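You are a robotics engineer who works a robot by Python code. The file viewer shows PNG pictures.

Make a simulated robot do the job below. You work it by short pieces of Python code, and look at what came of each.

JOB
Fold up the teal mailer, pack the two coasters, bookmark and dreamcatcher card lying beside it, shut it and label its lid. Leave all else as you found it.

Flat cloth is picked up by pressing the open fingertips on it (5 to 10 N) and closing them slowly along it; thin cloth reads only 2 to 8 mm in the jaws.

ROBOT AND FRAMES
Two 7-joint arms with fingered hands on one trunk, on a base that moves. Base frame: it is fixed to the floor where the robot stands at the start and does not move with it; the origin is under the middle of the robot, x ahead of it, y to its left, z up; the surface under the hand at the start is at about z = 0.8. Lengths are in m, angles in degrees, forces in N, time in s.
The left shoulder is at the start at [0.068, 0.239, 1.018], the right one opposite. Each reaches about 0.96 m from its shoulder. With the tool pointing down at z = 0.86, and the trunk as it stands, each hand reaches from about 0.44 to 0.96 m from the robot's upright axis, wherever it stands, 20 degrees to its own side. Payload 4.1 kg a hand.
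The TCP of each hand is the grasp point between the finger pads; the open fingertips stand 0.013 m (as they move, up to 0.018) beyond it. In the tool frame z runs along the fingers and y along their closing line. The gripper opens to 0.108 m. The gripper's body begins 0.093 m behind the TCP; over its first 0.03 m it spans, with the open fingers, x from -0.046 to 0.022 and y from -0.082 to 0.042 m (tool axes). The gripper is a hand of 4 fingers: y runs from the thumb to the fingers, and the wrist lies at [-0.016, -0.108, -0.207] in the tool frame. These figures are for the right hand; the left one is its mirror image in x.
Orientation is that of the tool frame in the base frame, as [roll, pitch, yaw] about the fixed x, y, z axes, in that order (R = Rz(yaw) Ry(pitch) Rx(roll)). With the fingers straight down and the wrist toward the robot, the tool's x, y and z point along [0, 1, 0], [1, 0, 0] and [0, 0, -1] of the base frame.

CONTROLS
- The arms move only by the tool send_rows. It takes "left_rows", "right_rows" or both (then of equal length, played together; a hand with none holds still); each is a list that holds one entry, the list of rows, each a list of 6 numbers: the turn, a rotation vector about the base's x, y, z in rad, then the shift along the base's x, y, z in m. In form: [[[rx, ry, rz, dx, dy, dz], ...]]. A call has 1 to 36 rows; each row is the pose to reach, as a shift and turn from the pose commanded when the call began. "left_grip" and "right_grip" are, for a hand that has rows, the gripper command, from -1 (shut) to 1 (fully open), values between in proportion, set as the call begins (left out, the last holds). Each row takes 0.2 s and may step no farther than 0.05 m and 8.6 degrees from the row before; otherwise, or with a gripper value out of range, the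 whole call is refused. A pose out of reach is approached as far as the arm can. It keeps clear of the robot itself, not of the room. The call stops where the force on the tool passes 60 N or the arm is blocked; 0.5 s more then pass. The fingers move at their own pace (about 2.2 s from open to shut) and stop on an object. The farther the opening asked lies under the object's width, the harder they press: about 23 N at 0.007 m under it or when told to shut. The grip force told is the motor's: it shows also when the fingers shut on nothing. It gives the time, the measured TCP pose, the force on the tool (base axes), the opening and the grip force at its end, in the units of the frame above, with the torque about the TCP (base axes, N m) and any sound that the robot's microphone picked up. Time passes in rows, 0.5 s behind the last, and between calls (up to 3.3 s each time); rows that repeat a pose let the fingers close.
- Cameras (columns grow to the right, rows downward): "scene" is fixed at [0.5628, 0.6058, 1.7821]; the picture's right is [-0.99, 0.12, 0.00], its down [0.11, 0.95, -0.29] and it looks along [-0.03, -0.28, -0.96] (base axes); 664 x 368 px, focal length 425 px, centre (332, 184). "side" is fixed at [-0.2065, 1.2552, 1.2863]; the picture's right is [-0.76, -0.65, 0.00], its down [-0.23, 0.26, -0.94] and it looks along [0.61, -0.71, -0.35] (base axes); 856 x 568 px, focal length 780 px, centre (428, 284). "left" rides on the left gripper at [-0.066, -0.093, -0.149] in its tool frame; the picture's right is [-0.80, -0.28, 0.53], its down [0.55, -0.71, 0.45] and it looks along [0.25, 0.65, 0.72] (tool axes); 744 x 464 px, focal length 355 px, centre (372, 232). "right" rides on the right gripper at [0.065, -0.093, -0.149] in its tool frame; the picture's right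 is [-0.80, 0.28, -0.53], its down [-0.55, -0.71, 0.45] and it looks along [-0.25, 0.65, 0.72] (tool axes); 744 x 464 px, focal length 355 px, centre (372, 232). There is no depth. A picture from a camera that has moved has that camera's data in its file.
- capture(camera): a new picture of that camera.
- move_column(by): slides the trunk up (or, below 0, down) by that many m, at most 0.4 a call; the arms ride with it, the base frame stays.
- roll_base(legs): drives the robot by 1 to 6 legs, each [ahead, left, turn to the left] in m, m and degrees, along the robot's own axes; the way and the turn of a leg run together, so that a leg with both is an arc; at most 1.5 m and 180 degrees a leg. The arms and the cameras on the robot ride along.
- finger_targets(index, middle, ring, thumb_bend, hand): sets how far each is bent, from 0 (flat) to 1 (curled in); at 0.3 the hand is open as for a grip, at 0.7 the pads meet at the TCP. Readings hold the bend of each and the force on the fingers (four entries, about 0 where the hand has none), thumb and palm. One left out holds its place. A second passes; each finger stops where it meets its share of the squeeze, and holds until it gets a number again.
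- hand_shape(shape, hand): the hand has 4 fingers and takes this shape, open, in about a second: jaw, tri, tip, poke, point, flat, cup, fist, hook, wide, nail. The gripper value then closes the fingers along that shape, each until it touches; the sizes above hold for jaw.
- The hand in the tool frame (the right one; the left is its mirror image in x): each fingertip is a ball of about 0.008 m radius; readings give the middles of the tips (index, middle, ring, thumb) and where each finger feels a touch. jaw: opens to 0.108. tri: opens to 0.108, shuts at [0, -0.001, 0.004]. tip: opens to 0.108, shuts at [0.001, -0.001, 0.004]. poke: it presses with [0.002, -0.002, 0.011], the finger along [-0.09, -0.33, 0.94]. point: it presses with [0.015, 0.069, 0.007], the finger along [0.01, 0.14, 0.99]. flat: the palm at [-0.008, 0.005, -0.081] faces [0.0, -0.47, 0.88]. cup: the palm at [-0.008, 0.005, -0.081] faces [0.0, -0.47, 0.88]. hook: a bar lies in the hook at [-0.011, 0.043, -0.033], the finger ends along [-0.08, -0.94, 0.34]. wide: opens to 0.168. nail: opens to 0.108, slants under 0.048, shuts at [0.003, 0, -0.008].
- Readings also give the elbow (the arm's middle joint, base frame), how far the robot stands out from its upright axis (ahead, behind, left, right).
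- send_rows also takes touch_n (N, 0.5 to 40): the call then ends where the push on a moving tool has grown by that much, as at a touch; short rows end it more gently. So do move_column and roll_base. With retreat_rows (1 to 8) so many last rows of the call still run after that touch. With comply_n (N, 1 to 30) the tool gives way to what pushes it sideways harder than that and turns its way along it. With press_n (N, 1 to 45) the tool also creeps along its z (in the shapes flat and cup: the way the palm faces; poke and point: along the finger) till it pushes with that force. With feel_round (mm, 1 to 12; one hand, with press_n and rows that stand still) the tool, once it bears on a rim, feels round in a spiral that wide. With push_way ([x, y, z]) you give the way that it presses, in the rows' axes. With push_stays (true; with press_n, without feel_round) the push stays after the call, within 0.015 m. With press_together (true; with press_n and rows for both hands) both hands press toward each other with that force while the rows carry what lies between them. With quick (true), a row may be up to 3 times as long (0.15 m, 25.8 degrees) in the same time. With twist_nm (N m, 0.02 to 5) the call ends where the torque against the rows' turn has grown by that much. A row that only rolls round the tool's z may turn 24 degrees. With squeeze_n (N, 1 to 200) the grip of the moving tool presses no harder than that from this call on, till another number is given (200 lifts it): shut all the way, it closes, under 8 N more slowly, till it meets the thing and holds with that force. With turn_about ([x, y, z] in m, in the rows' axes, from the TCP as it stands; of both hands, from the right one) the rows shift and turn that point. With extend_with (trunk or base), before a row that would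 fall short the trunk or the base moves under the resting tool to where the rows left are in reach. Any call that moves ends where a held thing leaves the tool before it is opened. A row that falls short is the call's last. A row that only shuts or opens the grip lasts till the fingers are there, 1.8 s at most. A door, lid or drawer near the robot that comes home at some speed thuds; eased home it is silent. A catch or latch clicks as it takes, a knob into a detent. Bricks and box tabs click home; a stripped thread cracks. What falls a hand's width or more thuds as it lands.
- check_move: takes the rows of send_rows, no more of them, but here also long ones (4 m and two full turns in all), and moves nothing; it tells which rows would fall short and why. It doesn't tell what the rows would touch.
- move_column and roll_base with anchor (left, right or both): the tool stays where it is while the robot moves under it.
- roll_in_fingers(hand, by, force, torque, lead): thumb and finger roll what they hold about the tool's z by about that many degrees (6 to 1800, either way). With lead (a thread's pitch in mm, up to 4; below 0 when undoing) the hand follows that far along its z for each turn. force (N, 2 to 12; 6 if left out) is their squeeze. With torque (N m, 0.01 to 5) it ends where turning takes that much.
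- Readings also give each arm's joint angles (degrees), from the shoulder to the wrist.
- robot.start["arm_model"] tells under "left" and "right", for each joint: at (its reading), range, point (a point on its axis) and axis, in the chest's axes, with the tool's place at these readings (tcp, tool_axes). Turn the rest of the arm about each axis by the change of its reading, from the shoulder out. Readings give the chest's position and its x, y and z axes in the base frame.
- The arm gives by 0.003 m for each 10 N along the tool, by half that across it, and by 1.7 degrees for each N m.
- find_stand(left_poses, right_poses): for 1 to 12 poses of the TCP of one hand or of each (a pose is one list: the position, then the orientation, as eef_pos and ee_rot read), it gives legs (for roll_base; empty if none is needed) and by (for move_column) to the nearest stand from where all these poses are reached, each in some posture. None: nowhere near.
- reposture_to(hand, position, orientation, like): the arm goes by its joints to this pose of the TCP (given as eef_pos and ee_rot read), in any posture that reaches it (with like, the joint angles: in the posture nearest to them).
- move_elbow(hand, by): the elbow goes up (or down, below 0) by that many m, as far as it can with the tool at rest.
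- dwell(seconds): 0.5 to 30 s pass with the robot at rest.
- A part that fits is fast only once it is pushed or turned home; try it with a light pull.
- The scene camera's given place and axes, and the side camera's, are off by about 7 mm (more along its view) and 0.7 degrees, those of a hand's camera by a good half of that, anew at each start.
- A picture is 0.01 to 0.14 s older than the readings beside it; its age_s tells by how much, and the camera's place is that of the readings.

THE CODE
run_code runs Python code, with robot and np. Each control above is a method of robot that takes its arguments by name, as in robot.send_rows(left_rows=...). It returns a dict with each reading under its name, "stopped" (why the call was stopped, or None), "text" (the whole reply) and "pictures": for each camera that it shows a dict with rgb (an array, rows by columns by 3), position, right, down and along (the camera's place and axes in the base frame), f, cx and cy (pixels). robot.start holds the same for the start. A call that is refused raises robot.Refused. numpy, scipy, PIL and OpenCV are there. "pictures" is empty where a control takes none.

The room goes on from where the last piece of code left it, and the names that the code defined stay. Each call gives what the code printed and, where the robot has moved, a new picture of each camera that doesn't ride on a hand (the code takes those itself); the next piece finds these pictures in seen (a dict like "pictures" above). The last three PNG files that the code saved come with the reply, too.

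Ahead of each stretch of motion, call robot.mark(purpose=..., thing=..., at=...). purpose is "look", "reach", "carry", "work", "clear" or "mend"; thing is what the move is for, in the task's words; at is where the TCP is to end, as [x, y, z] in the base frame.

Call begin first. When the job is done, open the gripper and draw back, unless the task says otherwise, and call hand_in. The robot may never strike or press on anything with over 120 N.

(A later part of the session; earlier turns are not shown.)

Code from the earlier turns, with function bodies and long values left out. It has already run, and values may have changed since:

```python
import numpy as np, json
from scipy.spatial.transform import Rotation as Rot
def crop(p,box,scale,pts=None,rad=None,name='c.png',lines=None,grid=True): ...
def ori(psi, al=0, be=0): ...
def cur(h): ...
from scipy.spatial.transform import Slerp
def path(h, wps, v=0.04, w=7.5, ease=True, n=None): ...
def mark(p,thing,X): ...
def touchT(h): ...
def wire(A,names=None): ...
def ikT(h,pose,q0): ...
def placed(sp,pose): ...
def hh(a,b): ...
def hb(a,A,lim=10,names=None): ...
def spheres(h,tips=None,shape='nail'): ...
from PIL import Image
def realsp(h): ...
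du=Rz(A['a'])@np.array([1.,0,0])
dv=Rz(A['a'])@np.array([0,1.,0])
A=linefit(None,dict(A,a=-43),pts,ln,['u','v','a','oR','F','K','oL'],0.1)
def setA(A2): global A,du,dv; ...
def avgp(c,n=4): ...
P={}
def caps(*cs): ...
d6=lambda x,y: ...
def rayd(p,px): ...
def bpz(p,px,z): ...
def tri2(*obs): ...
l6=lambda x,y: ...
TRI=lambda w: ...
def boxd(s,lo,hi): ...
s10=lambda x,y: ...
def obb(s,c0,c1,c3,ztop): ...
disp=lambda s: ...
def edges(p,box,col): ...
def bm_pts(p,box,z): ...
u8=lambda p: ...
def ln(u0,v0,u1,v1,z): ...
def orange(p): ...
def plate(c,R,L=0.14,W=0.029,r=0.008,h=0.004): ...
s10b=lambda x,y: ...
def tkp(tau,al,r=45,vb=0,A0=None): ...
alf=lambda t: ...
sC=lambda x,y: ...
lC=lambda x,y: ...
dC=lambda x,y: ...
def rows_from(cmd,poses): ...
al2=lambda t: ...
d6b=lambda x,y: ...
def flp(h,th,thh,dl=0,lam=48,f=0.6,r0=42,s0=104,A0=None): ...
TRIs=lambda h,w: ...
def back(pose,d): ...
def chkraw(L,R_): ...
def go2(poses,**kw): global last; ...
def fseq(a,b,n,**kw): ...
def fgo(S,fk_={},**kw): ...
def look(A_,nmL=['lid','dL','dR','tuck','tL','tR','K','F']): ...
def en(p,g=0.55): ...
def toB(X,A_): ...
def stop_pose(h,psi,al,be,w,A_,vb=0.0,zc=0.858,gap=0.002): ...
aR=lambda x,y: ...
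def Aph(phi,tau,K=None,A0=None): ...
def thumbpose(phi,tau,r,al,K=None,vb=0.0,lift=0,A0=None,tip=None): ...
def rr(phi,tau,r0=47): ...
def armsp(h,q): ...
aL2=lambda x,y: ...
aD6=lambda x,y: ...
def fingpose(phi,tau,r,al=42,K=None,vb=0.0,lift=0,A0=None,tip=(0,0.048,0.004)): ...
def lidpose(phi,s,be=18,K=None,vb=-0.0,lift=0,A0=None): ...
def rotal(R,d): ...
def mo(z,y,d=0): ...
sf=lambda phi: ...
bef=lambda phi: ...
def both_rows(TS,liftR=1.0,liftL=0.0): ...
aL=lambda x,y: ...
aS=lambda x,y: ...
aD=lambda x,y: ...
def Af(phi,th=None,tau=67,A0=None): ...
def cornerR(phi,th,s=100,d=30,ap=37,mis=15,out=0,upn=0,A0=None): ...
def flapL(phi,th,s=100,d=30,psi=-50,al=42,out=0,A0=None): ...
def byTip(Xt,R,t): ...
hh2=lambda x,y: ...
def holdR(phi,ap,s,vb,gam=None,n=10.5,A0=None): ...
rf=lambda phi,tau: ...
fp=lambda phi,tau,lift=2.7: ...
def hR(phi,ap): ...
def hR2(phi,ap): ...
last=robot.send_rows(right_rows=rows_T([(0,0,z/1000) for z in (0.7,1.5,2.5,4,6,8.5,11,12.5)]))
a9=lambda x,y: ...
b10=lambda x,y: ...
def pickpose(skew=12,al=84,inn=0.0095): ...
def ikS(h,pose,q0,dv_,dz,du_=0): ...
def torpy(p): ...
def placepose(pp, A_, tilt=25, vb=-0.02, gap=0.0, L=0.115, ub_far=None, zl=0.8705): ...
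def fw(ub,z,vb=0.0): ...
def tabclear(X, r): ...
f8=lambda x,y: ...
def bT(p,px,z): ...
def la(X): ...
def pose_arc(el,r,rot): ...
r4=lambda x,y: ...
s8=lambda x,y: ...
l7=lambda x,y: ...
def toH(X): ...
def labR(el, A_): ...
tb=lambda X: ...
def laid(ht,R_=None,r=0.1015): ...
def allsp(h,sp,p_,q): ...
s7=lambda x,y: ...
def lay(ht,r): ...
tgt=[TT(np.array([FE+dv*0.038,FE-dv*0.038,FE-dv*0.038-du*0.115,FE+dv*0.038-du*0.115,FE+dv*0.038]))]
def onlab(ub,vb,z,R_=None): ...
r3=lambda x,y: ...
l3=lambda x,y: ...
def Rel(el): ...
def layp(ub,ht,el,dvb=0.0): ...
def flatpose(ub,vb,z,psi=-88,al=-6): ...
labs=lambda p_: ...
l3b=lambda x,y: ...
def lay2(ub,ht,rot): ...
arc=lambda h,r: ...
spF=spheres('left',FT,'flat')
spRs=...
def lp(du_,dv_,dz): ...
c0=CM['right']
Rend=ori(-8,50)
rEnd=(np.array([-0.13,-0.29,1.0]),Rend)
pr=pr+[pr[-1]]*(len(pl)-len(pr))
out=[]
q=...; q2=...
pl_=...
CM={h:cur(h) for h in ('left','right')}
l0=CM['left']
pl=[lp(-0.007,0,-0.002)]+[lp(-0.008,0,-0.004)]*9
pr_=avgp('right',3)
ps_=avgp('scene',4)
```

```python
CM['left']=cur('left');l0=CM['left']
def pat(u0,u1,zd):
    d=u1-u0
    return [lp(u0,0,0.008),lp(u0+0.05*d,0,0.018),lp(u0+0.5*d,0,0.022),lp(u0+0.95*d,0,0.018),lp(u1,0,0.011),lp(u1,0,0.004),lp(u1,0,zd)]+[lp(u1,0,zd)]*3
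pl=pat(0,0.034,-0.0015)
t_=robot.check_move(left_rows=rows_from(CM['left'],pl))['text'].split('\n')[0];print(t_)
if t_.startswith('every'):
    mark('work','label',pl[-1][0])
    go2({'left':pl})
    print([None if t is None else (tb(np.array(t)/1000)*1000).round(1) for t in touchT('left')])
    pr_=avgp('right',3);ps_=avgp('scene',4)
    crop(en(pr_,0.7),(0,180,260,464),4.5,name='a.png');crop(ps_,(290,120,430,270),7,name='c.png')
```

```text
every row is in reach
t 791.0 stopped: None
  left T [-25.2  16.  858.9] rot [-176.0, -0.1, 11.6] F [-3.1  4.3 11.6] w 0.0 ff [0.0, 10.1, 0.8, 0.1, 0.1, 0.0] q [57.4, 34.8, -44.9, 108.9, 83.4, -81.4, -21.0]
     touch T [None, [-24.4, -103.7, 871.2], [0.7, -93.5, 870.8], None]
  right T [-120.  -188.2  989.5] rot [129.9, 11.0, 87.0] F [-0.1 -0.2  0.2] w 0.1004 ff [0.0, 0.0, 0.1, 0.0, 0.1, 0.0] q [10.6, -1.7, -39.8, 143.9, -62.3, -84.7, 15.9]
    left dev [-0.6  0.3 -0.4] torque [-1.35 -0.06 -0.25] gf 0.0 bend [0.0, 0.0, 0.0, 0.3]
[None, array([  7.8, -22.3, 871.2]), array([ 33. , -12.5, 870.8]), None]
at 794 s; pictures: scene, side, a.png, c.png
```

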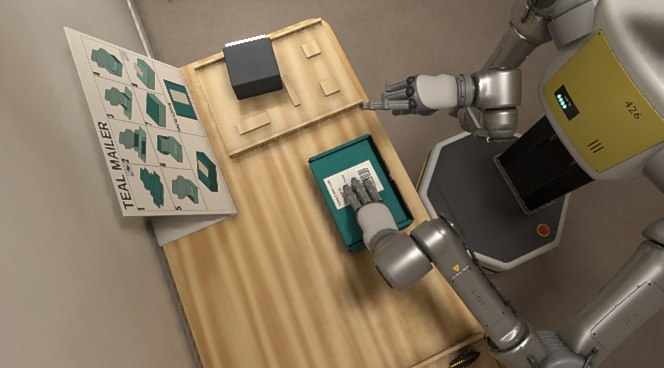

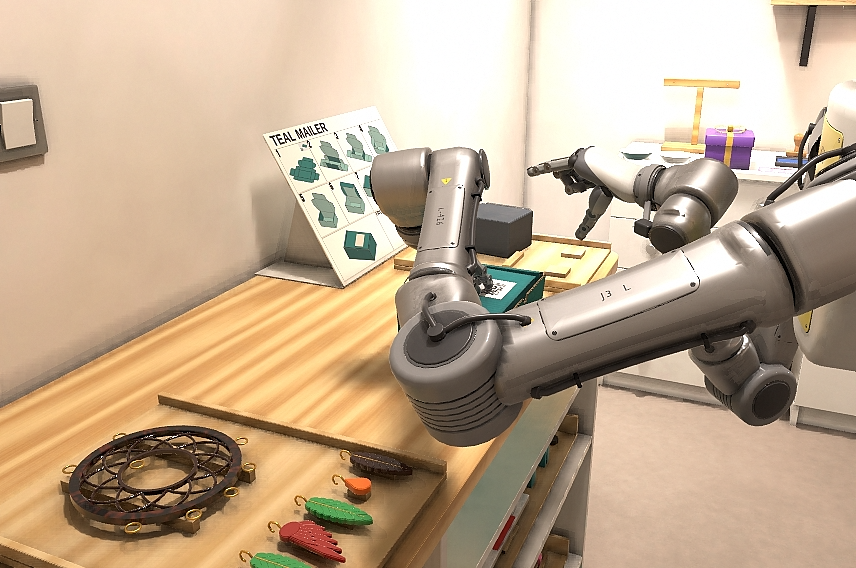

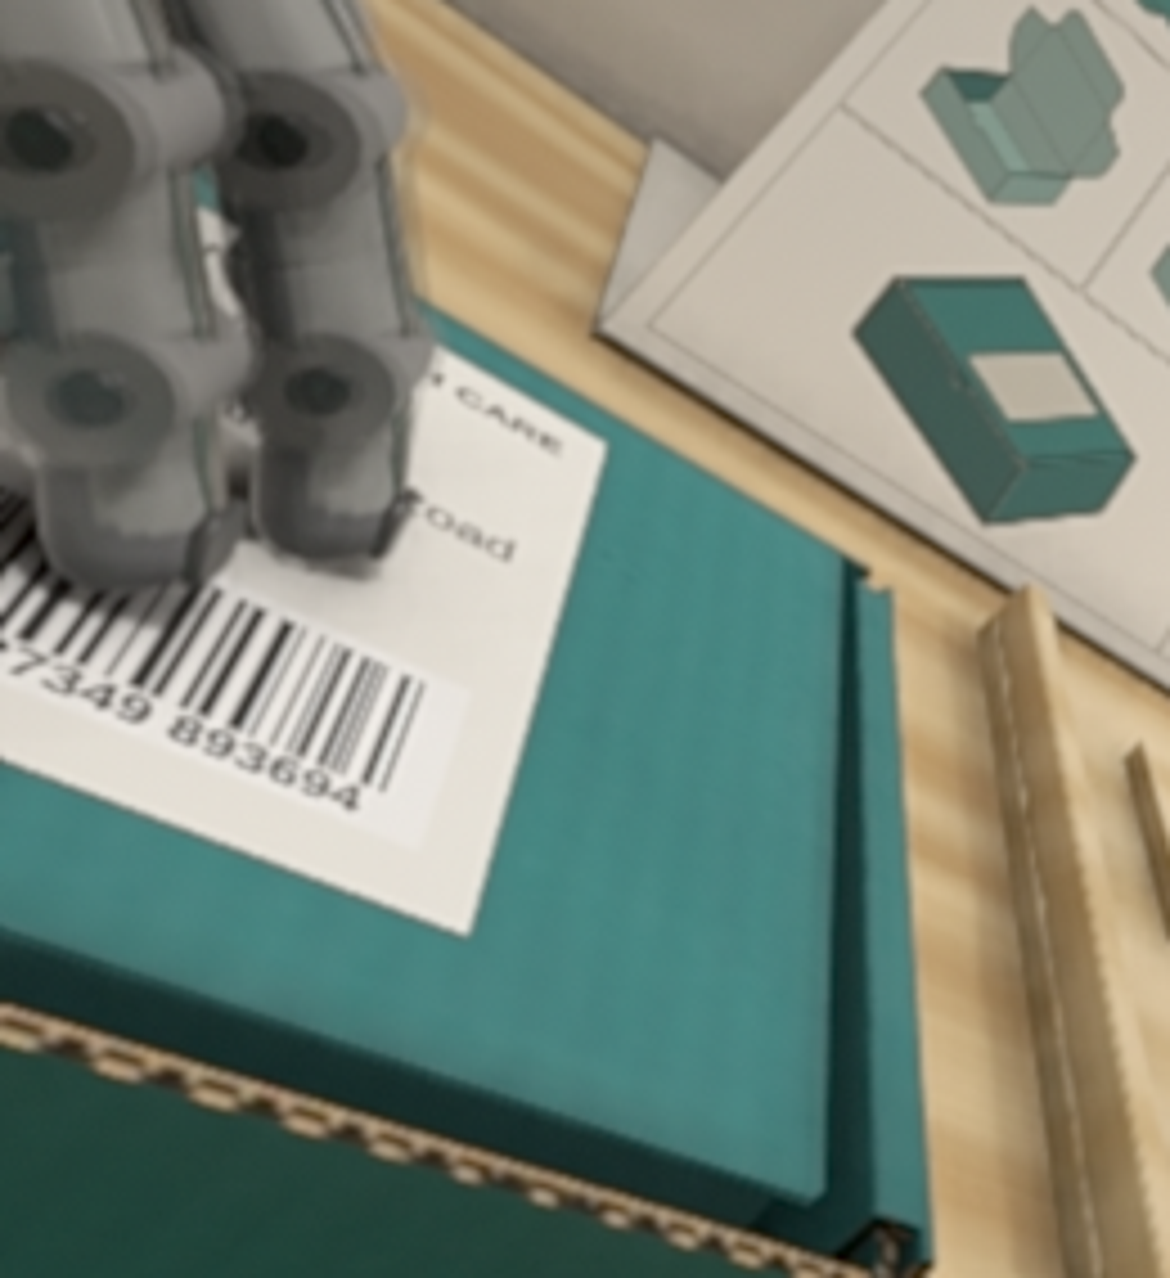

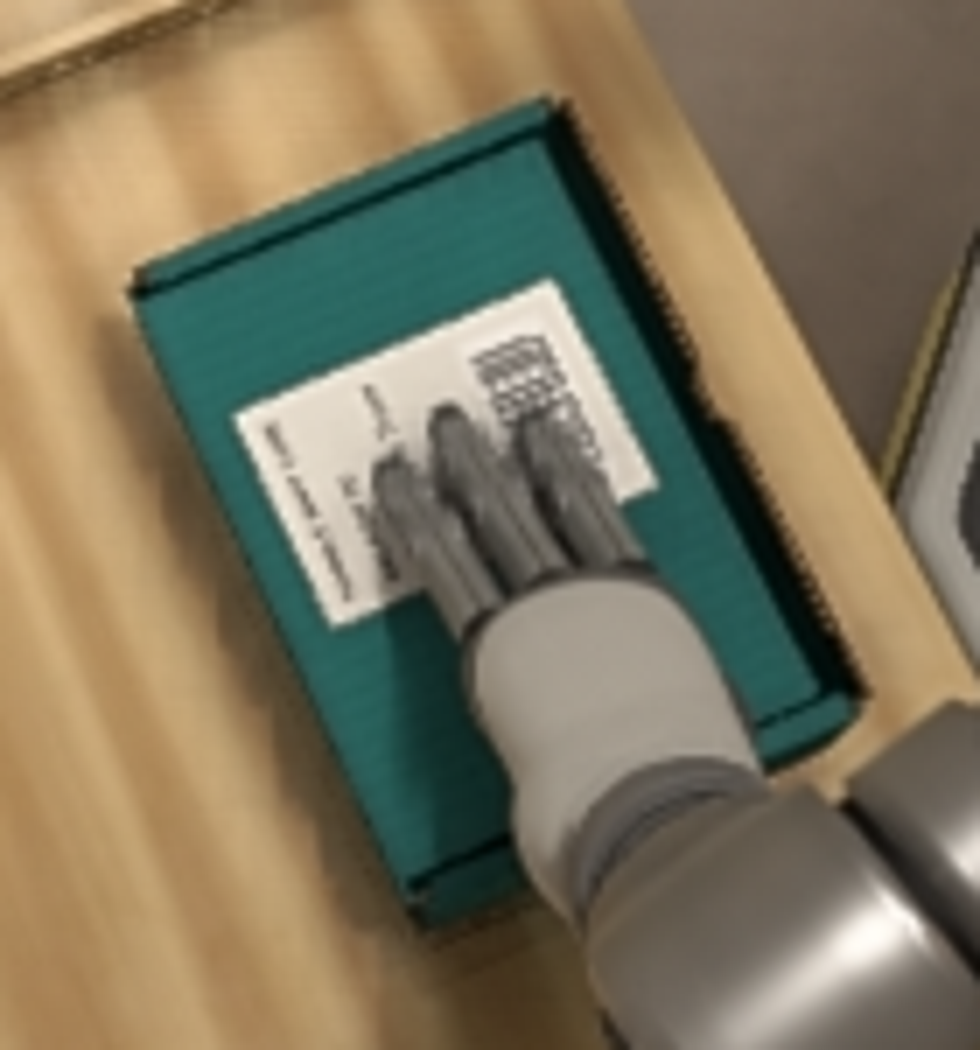

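```python
pl=pat(0.034,0.071,-0.001)
t_=robot.check_move(left_rows=rows_from(CM['left'],pl))['text'].split('\n')[0];print(t_)
if t_.startswith('every'):
    mark('work','label',pl[-1][0])
    go2({'left':pl})
    print([None if t is None else (tb(np.array(t)/1000)*1000).round(1) for t in touchT('left')])
    pr_=avgp('right',3);pl_=avgp('left',3)
    crop(en(pr_,0.7),(0,180,260,464),4.5,name='a.png');crop(en(pl_,0.8),(200,0,700,300),3,name='b.png')
```

```text
every row is in reach
t 798.6 stopped: None
  left T [ 13.   16.9 859. ] rot [-175.7, -0.3, 11.6] F [-0.7  4.5 11.8] w 0.0 ff [0.0, 11.6, 0.6, 0.0, 0.1, 0.0] q [60.1, 33.0, -44.8, 100.6, 84.7, -81.8, -26.3]
     touch T [None, [16.0, -102.9, 871.2], [38.6, -93.3, 871.2], None]
  right T [-121.5 -188.6  990.5] rot [129.9, 11.0, 87.0] F [-0.3  0.1 -0.2] w 0.1004 ff [0.0, 0.0, 0.0, 0.0, 0.0, 0.0] q [10.6, -1.8, -39.9, 143.9, -62.4, -84.7, 15.8]
    left dev [ 0.6  0.7 -0.8] torque [-1.46 -0.04 -0.18] gf 0.1 bend [0.0, 0.0, 0.0, 0.3]
[None, array([ 48.2, -22.1, 871.2]), array([ 70.9, -12.8, 871.2]), None]
at 801 s; pictures: scene, side, a.png, b.png
```

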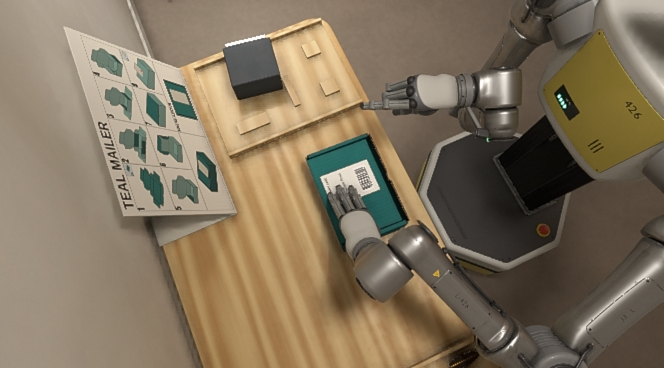

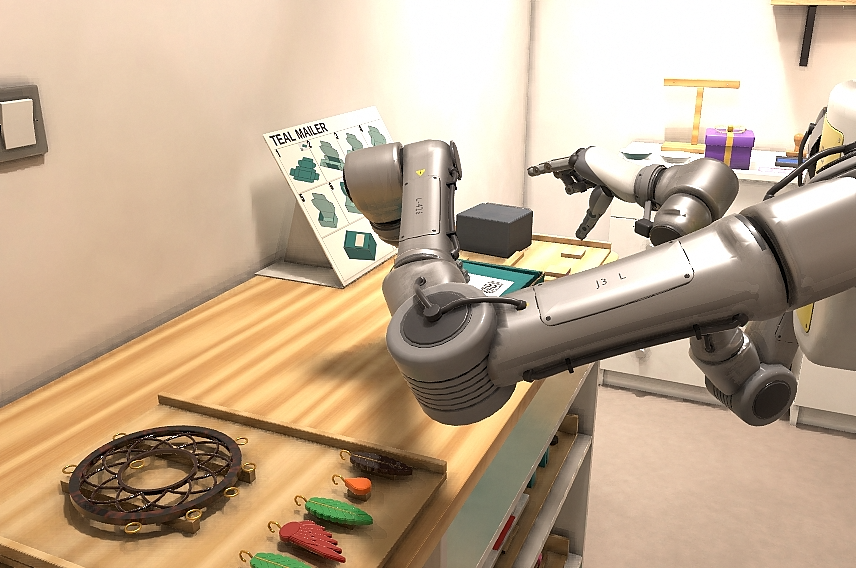

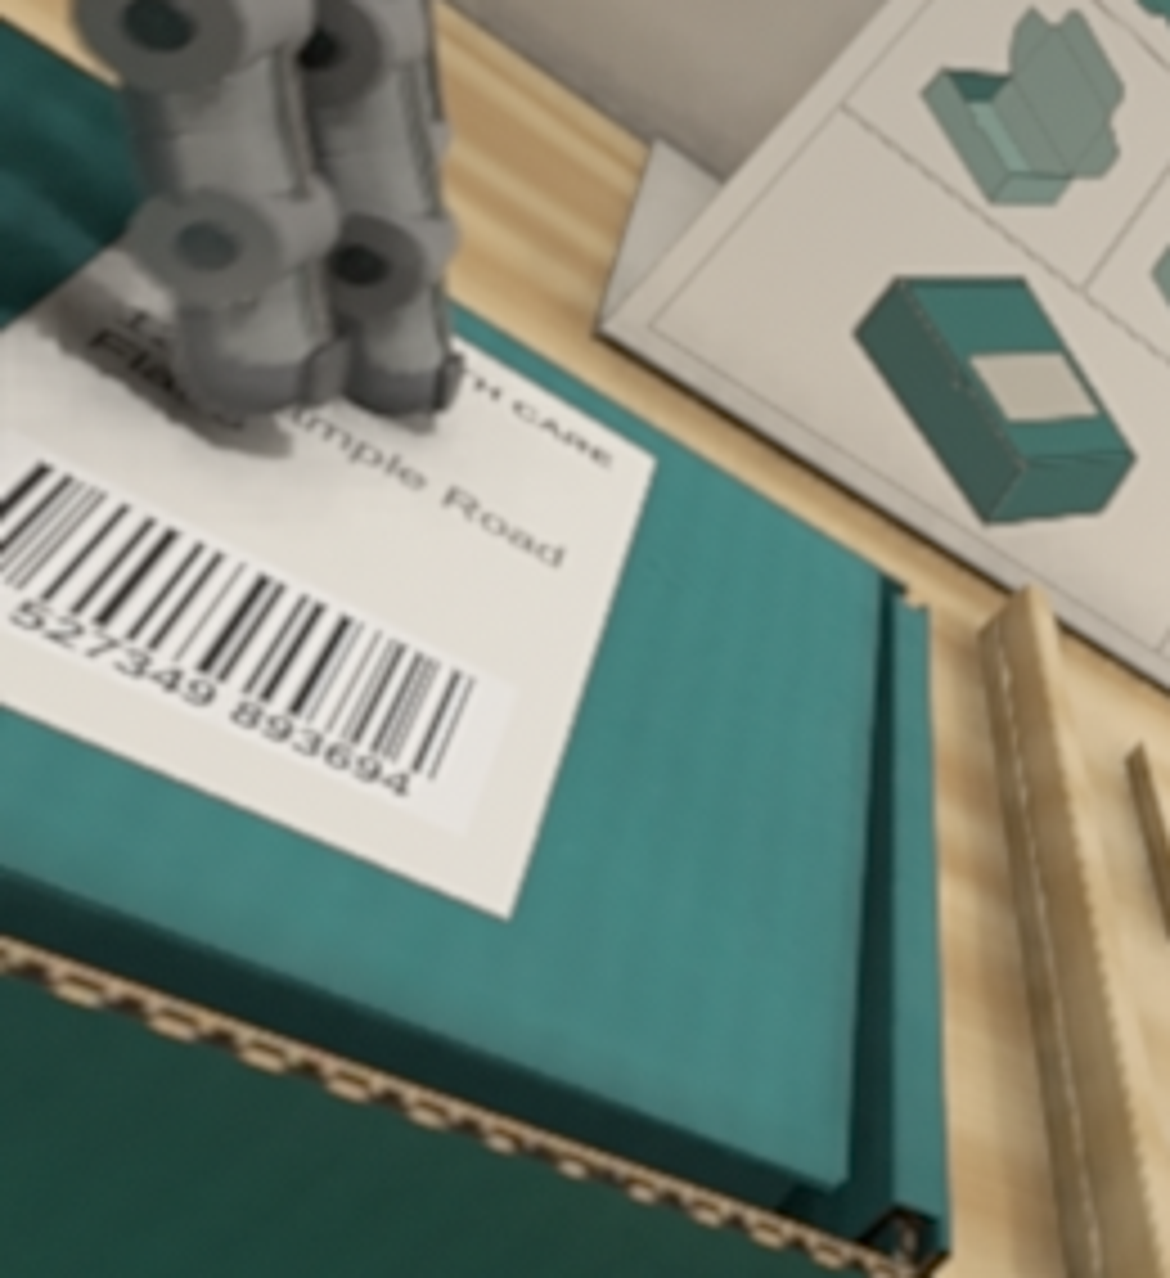

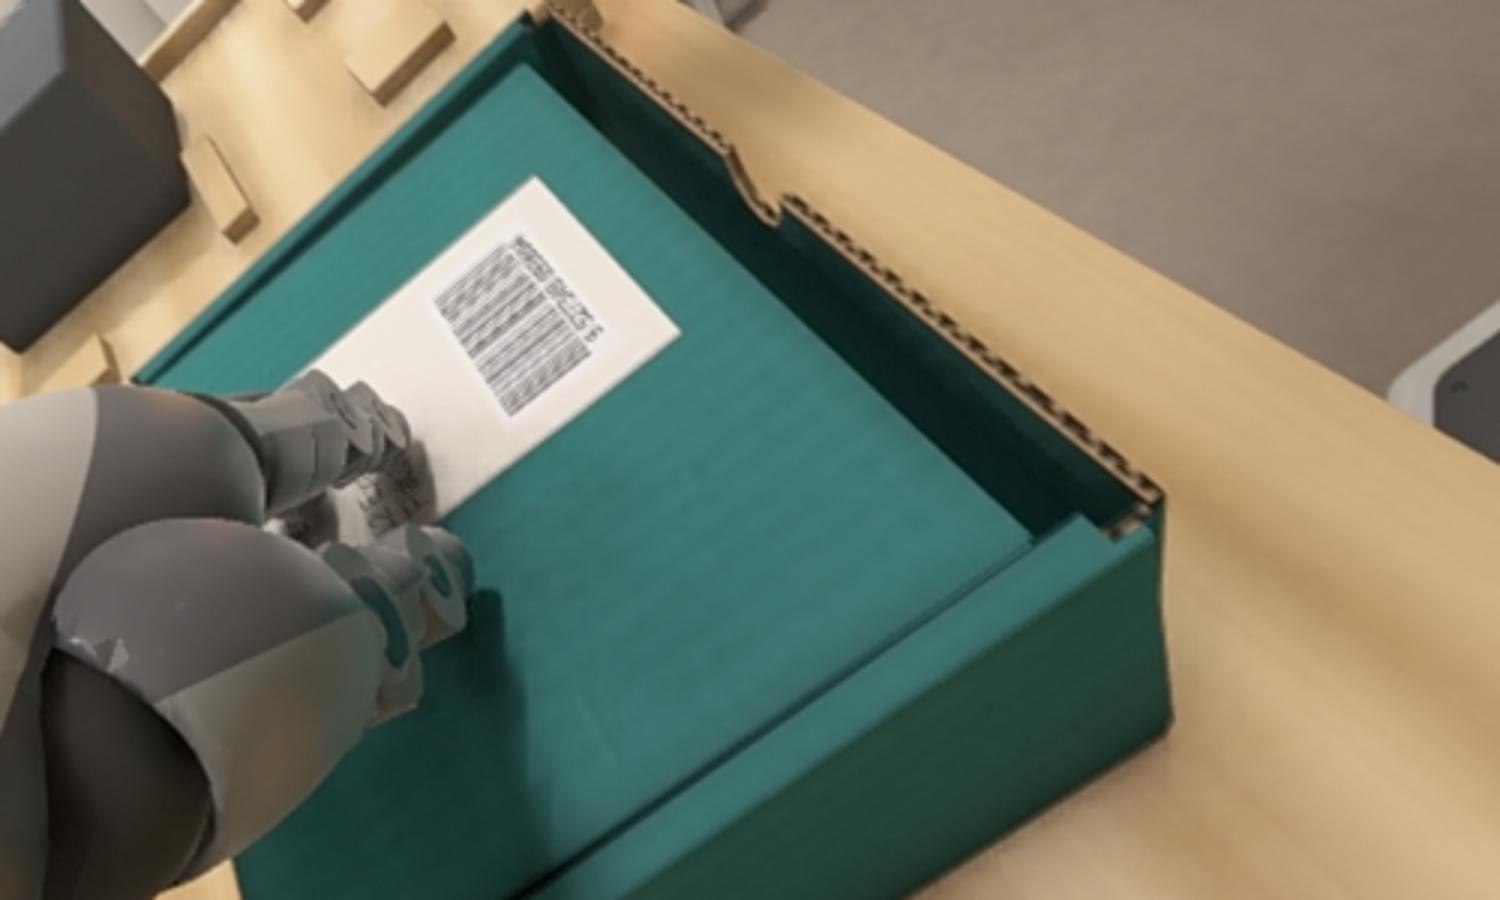

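```python
c0=CM['left']
endL=(np.array([-0.07,0.15,0.985]),ori(-62,4))
rows=[(c0[0]+[0,0,0.008],c0[1]),(c0[0]+[0,0.001,0.022],c0[1])]
wp=[(c0[0]+[-0.008,0.018,0.06],c0[1]),endL]
sv_=last
# path() starts from the measured pose, so build this one by hand
ss=[0.12,0.28,0.46,0.64,0.80,0.92,1.0];sl=Slerp([0,1],Rot.from_matrix([c0[1],endL[1]]))
p0=rows[-1][0]
for s in ss:
    X=p0+(endL[0]-p0)*np.array([s**1.35,s**1.35,1-(1-s)**1.5]);rows.append((X,sl(s**1.2).as_matrix()))
t_=robot.check_move(left_rows=rows_from(CM['left'],rows))['text'].split('\n')[0];print(t_)
q2=np.array(last['left_joint angles']);out=[]
for b_ in rows:
    q2=ikT('left',b_,q2)[0];s=armsp('left',q2);out.append((hh(allsp('left',spF,b_,q2),realsp('right'))[0],(s[3]*1000).round().tolist(),round(tabclear(np.array([s[3]]),0.075)[0]*1000)))
print(out[::2])
if t_.startswith('every') and min(o[2] for o in out)>30:
    mark('clear','label',endL[0])
    go2({'left':rows})
    pr_=avgp('right',4);pl_=avgp('left',4);ps_=avgp('scene',6);pd_=avgp('side',3)
    crop(en(pr_,0.7),(0,150,300,464),4,name='a.png');crop(en(pl_,0.8),(0,0,744,464),2,name='b.png');crop(ps_,(290,120,430,270),7,name='c.png')
```

```text
every row is in reach
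[(178, [-163.0, 385.0, 1058.0], 148), (162, [-166.0, 401.0, 1085.0], 175), (164, [-199.0, 457.0, 1110.0], 203), (196, [-253.0, 518.0, 1128.0], 234), (224, [-296.0, 552.0, 1128.0], 250)]
t 805.5 stopped: None
  left T [-71.1 151.8 980.6] rot [178.1, 0.3, 45.0] F [-0.5 -0.   0.9] w 0.0 ff [0.0, 0.0, 0.1, 0.0, 0.0, 0.1] q [49.1, 58.2, -25.5, 133.4, 84.0, -80.1, 14.0]
  right T [-119.6 -189.7  988.3] rot [129.9, 11.0, 87.0] F [-0.5  0.6  0.1] w 0.1004 ff [0.0, 0.0, 0.0, 0.0, 0.0, 0.1] q [10.6, -1.8, -39.9, 144.0, -62.4, -84.7, 15.8]
    left dev [-1.1  1.8 -4.4] torque [-0.01  0.01  0.02] gf 0.1 bend [0.0, 0.0, 0.0, 0.3]
at 812 s; pictures: scene, side, a.png, b.png, c.png
```

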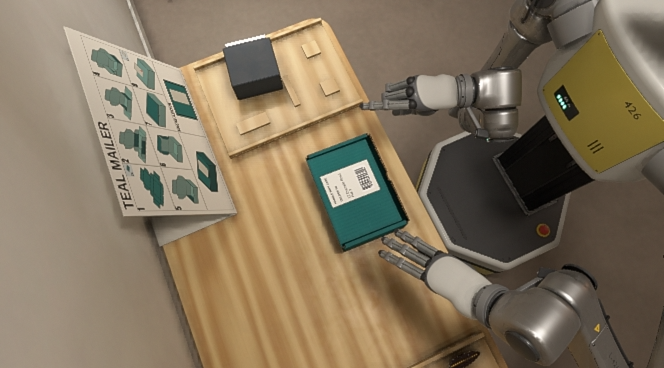

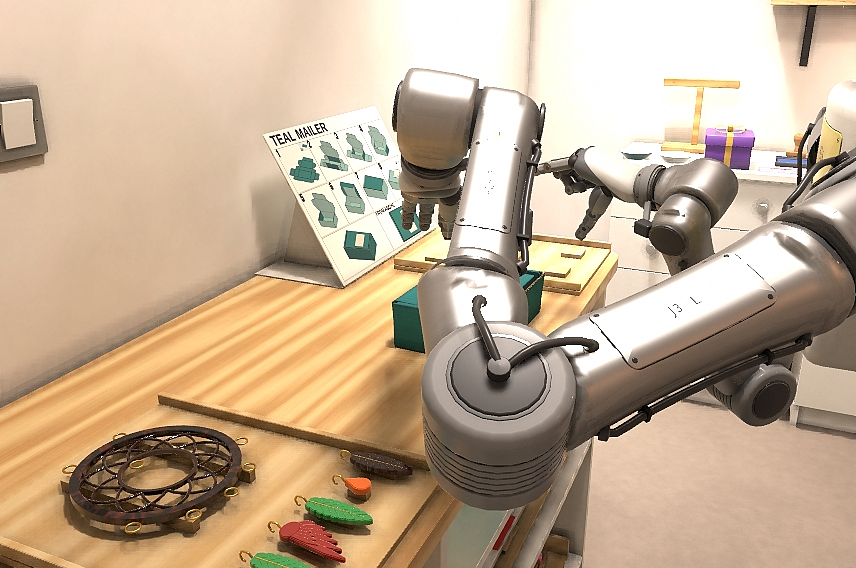

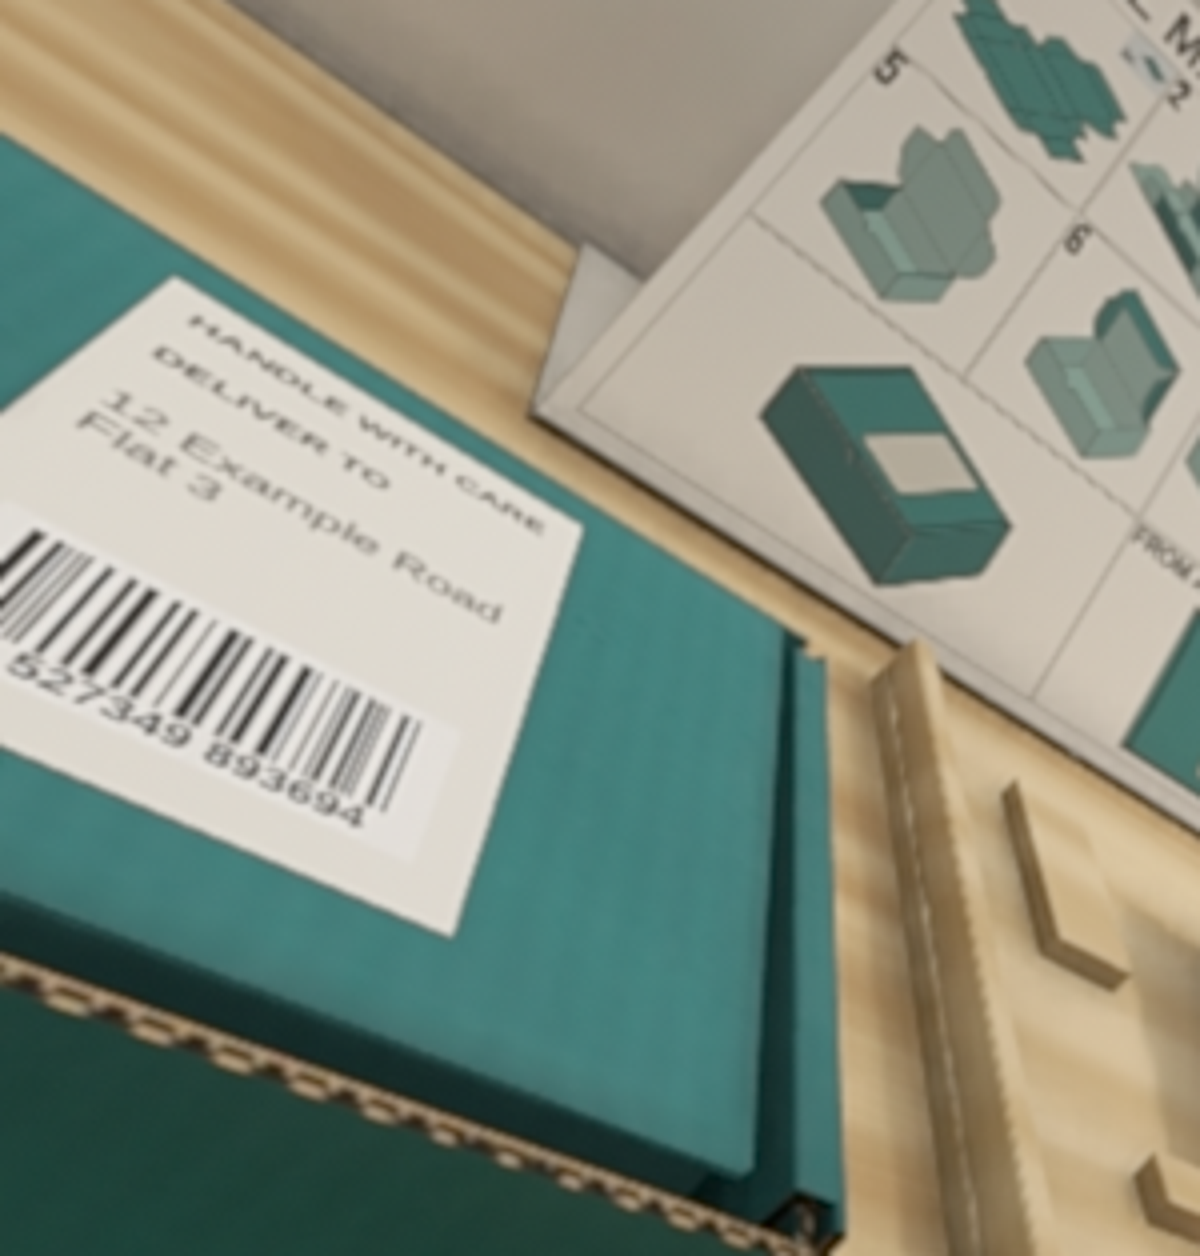

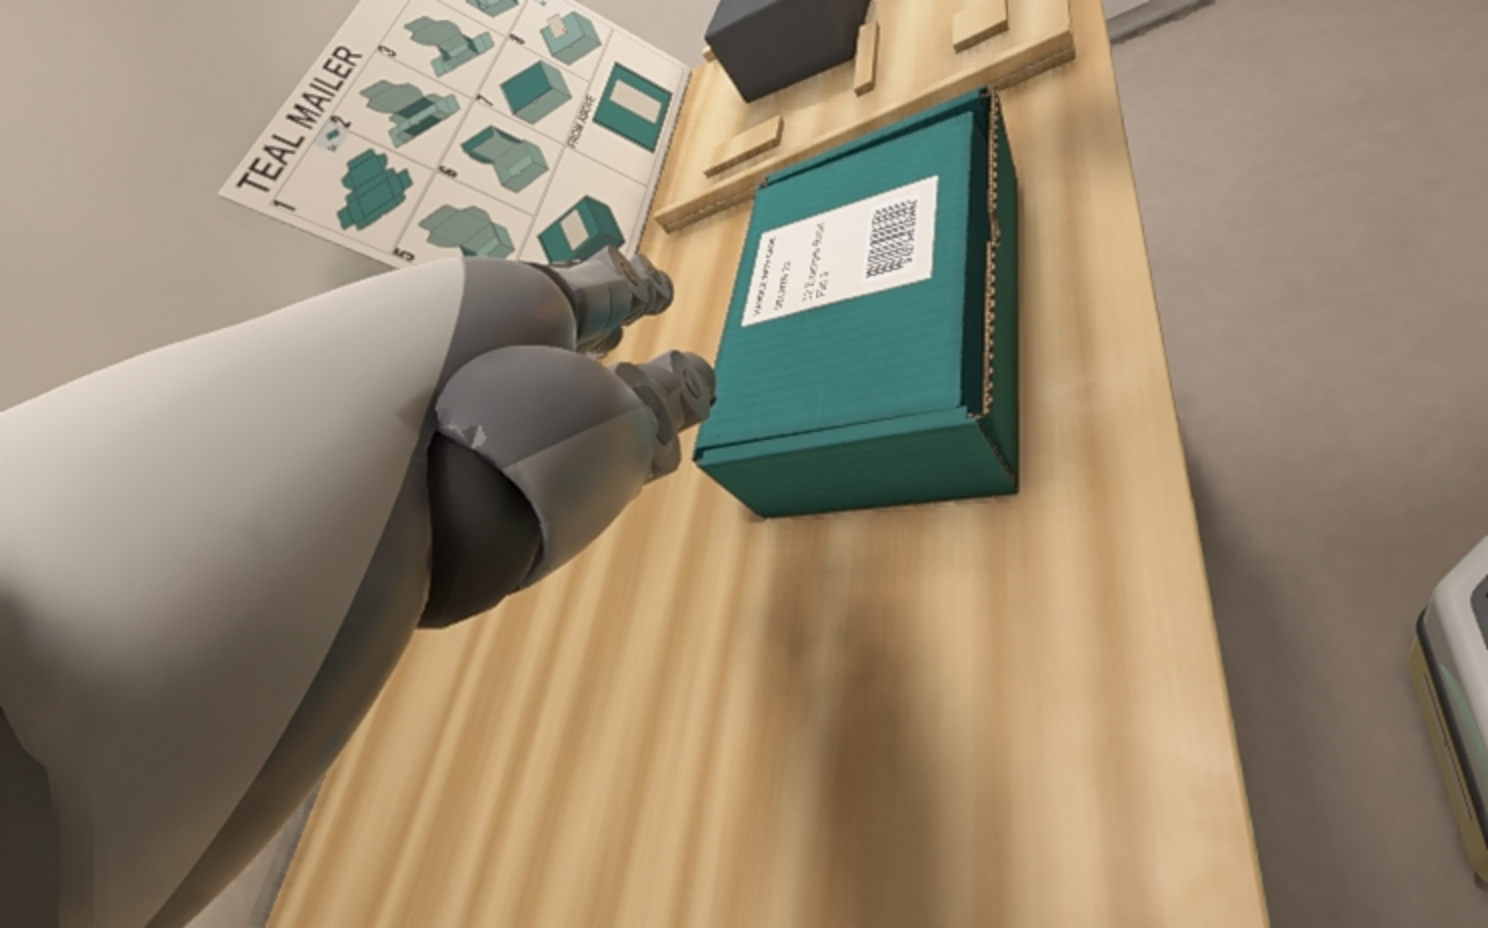

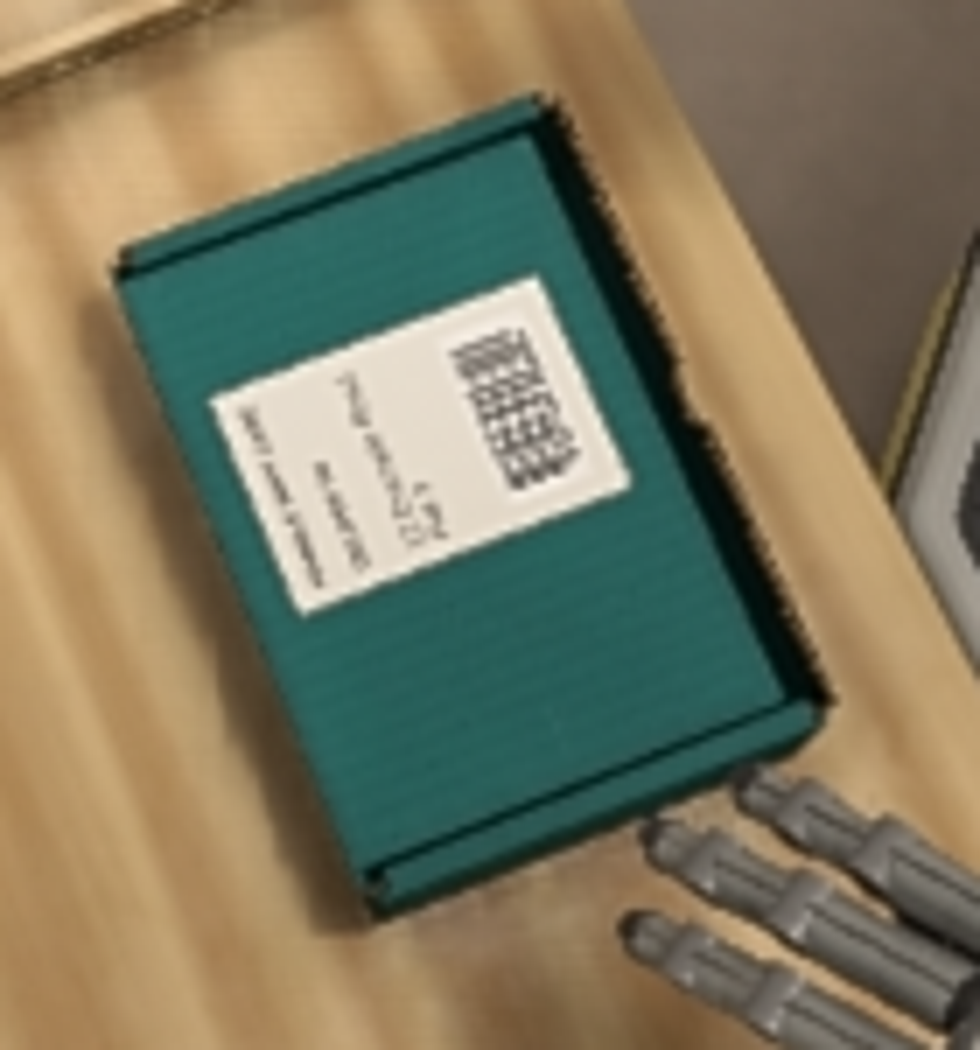

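```python
import cv2
z_=0.870
Lc=np.array([bpz(ps_,s7(*p),z_) for p in ((209,400),(537,275),(633,487),(302,617))])[:,:2]
Dc=np.array([bpz(ps_,s7(*p),z) for p,z in (((119,287),0.871),((531,136),0.868),((785,697),0.868),((365,877),0.871))])[:,:2]
eu=((Dc[0]-Dc[1])+(Dc[3]-Dc[2]));eu/=np.linalg.norm(eu);ev=np.array([-eu[1],eu[0]])
d=(Lc.mean(0)-Dc.mean(0))*1000;lu=(Lc[0]-Lc[1])+(Lc[3]-Lc[2])
print('lid centre',(Dc.mean(0)*1000).round(1),'yaw',round(np.degrees(np.arctan2(eu[1],eu[0])),1),'label offset (back,left) mm',round(d@eu,1),round(d@ev,1),'turn',round(np.degrees(np.arctan2(lu@ev,lu@eu)),1))
print('label size',np.linalg.norm(Lc[0]-Lc[1]),np.linalg.norm(Lc[1]-Lc[2]),'lid',np.linalg.norm(Dc[0]-Dc[1]),np.linalg.norm(Dc[1]-Dc[2]))
crop(en(pr_,0.7),(255,265,365,380),10,name='a.png')
Af_=dict(A,u=float(Dc.mean(0)[0]-0.0078),v=float(Dc.mean(0)[1]),a=float(np.degrees(np.arctan2(eu[1],eu[0]))))
crop(en(pl_,0.7),(335,30,525,275),5.5,name='b.png',lines=wire(Af_,['lid','F','K','tL','tR','oL','oR']))
crop(en(pl_,0.7),(335,30,525,275),5.5,name='c.png')
```

```text
lid centre [-17.3 -87.6] yaw -1.6 label offset (back,left) mm 2.1 -17.7 turn -0.6
label size 0.1152788082590154 0.07759165659992825 lid 0.14642667181688343 0.20413609547894188
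at 812 s; pictures: a.png, b.png, c.png
```

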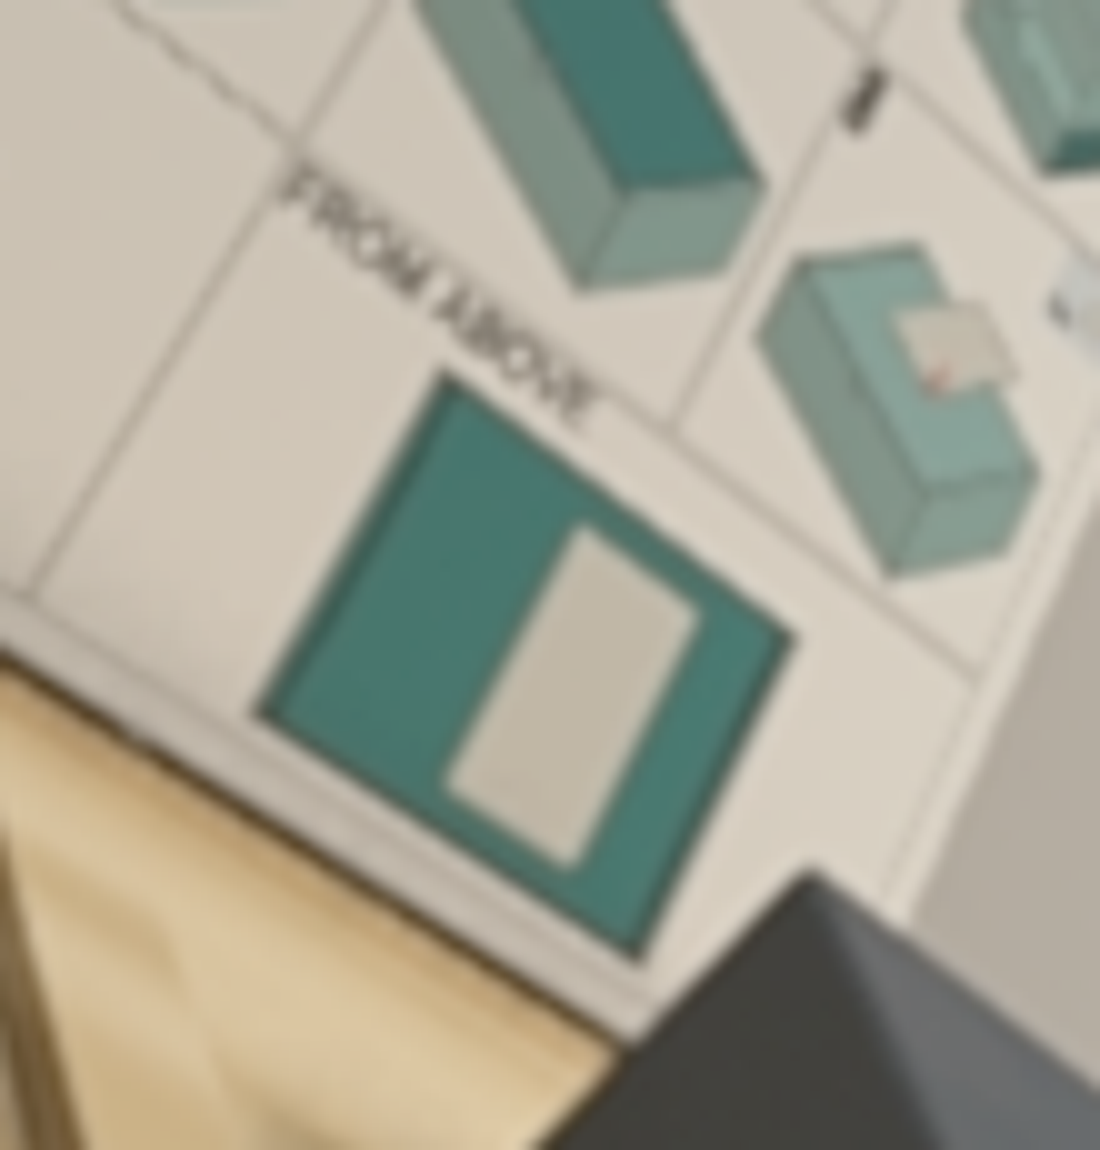

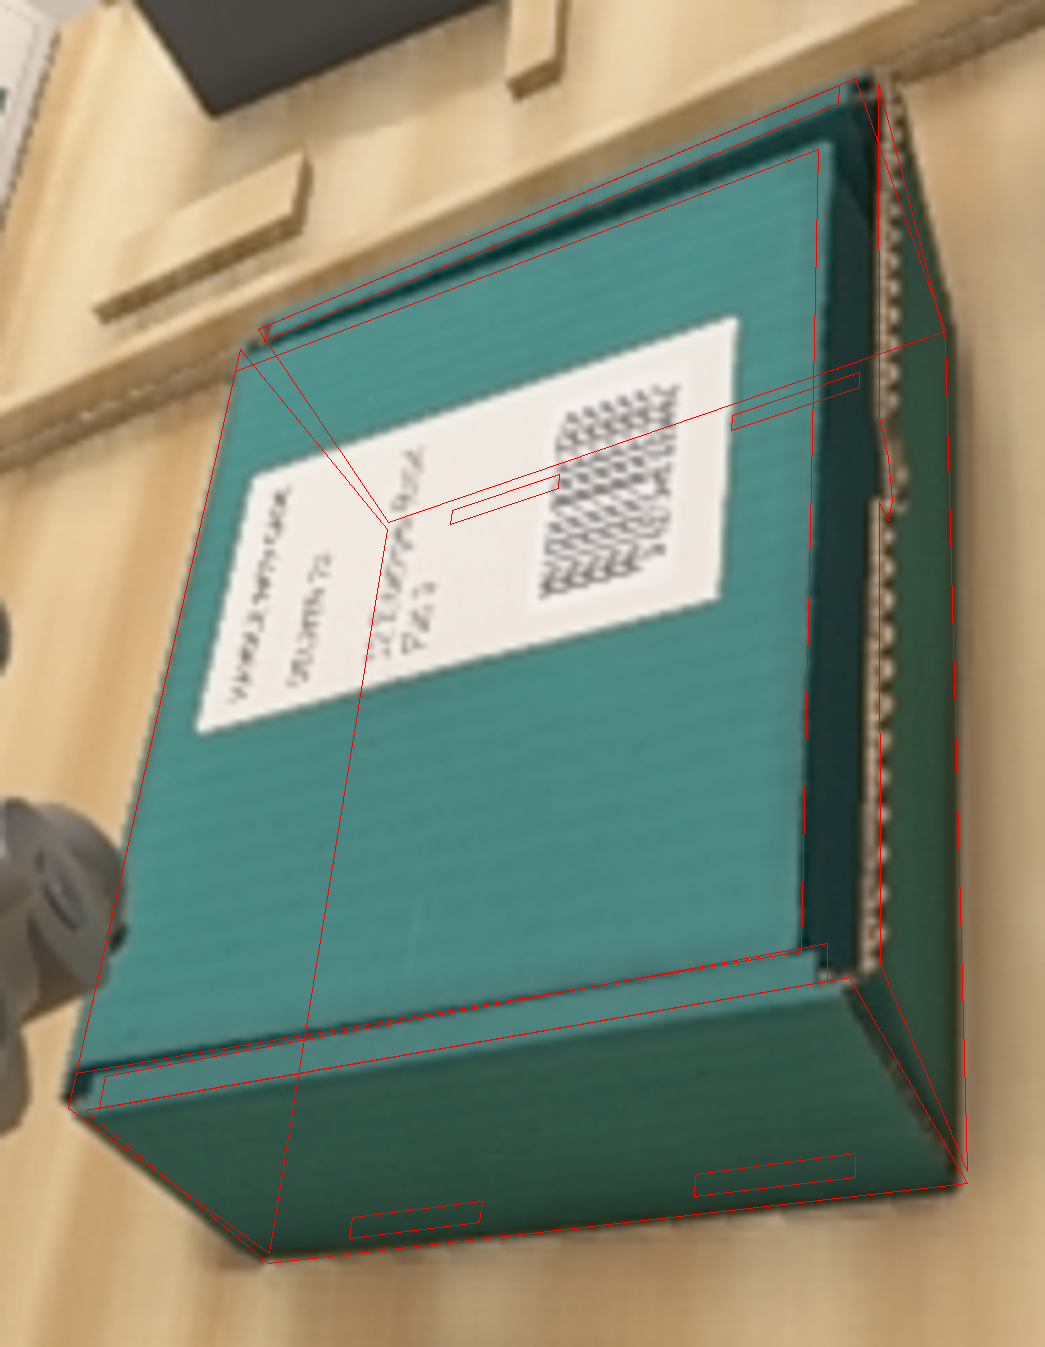

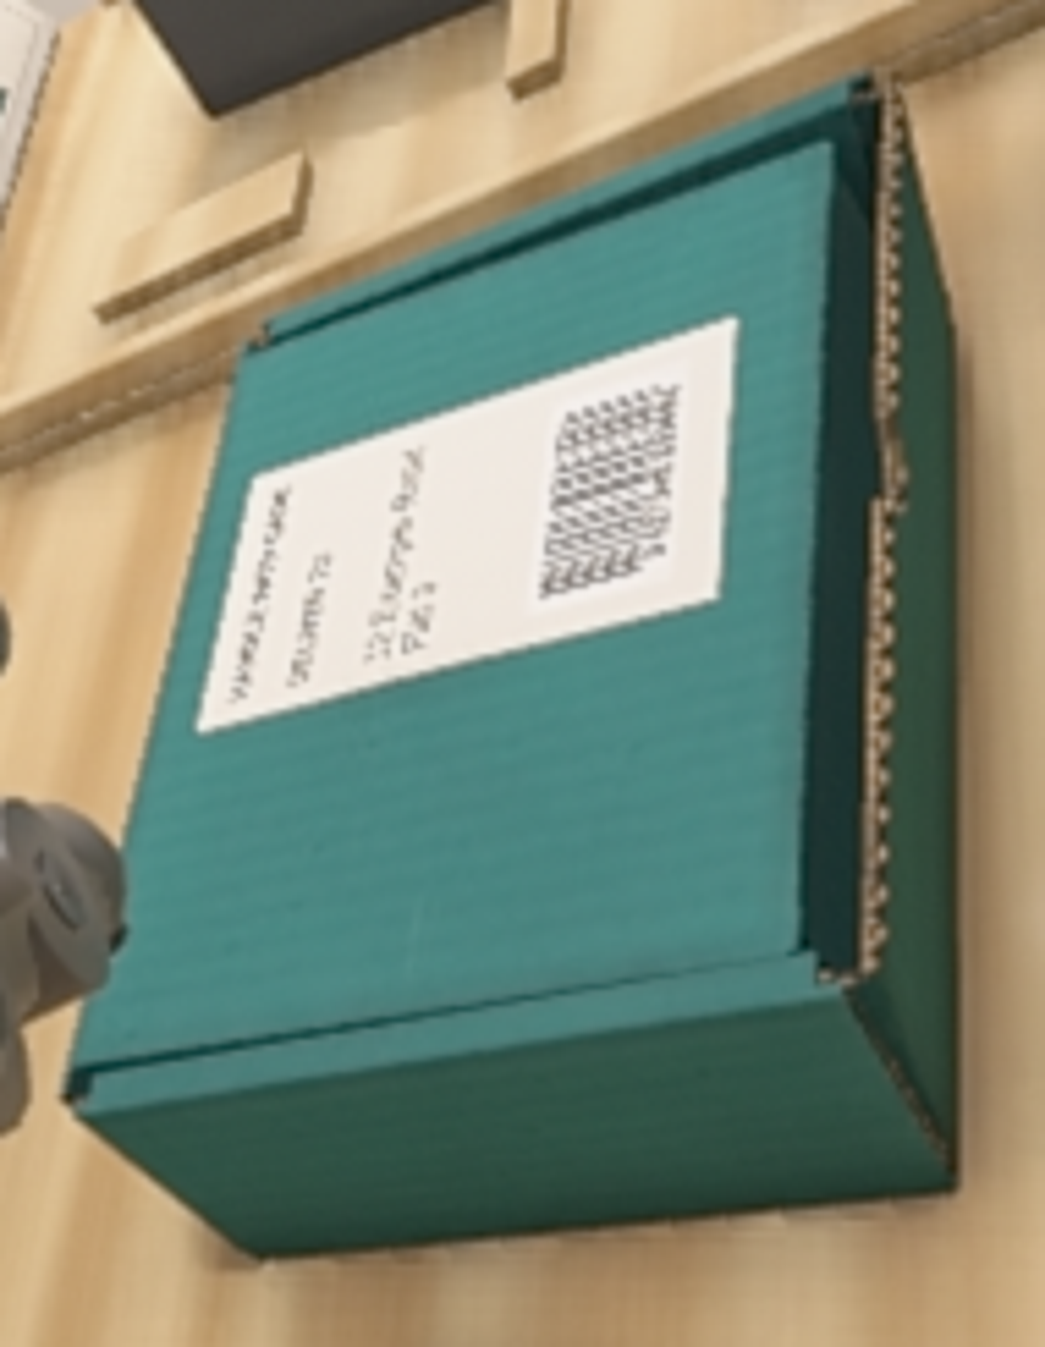

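```python
H=cv2.getPerspectiveTransform(np.float32([(444,370),(798,635),(637,965),(250,712)]),np.float32([(-116,75),(116,75),(116,-75),(-116,-75)]))
q=cv2.perspectiveTransform(np.float32([[(582,523),(700,611),(575,872),(443,784)]]),H)[0];print(q.round(1),q.mean(0))
s0=robot.start['pictures']['scene']['rgb'];d0=robot.start['pictures']['side']['rgb']
caps('scene','side')
Image.fromarray(np.vstack([s0,P['scene']['rgb']])).resize((1328,1472),Image.LANCZOS).save('a.png')
Image.fromarray(np.vstack([d0,P['side']['rgb']])).save('b.png')
for h in ('left','right'): print(h,hb(realsp(h) if h=='right' else placed(spF,cur('left')),Af_,200,['lid','oL','oR','F']))
```

```text
[[-17.4  58.4]
 [ 60.6  58.1]
 [ 63.8 -58. ]
 [-17.6 -57.9]] [22.345177    0.14807224]
left {'lid': (136, 'm3'), 'oL': (130, 'm3'), 'F': (150, 'i3'), 'table': (198, 'm3')}
right {'lid': (95, 't3'), 'oR': (85, 't3'), 'F': (83, 't3'), 'table': (135, 't3')}
at 814 s; pictures: a.png, b.png
```

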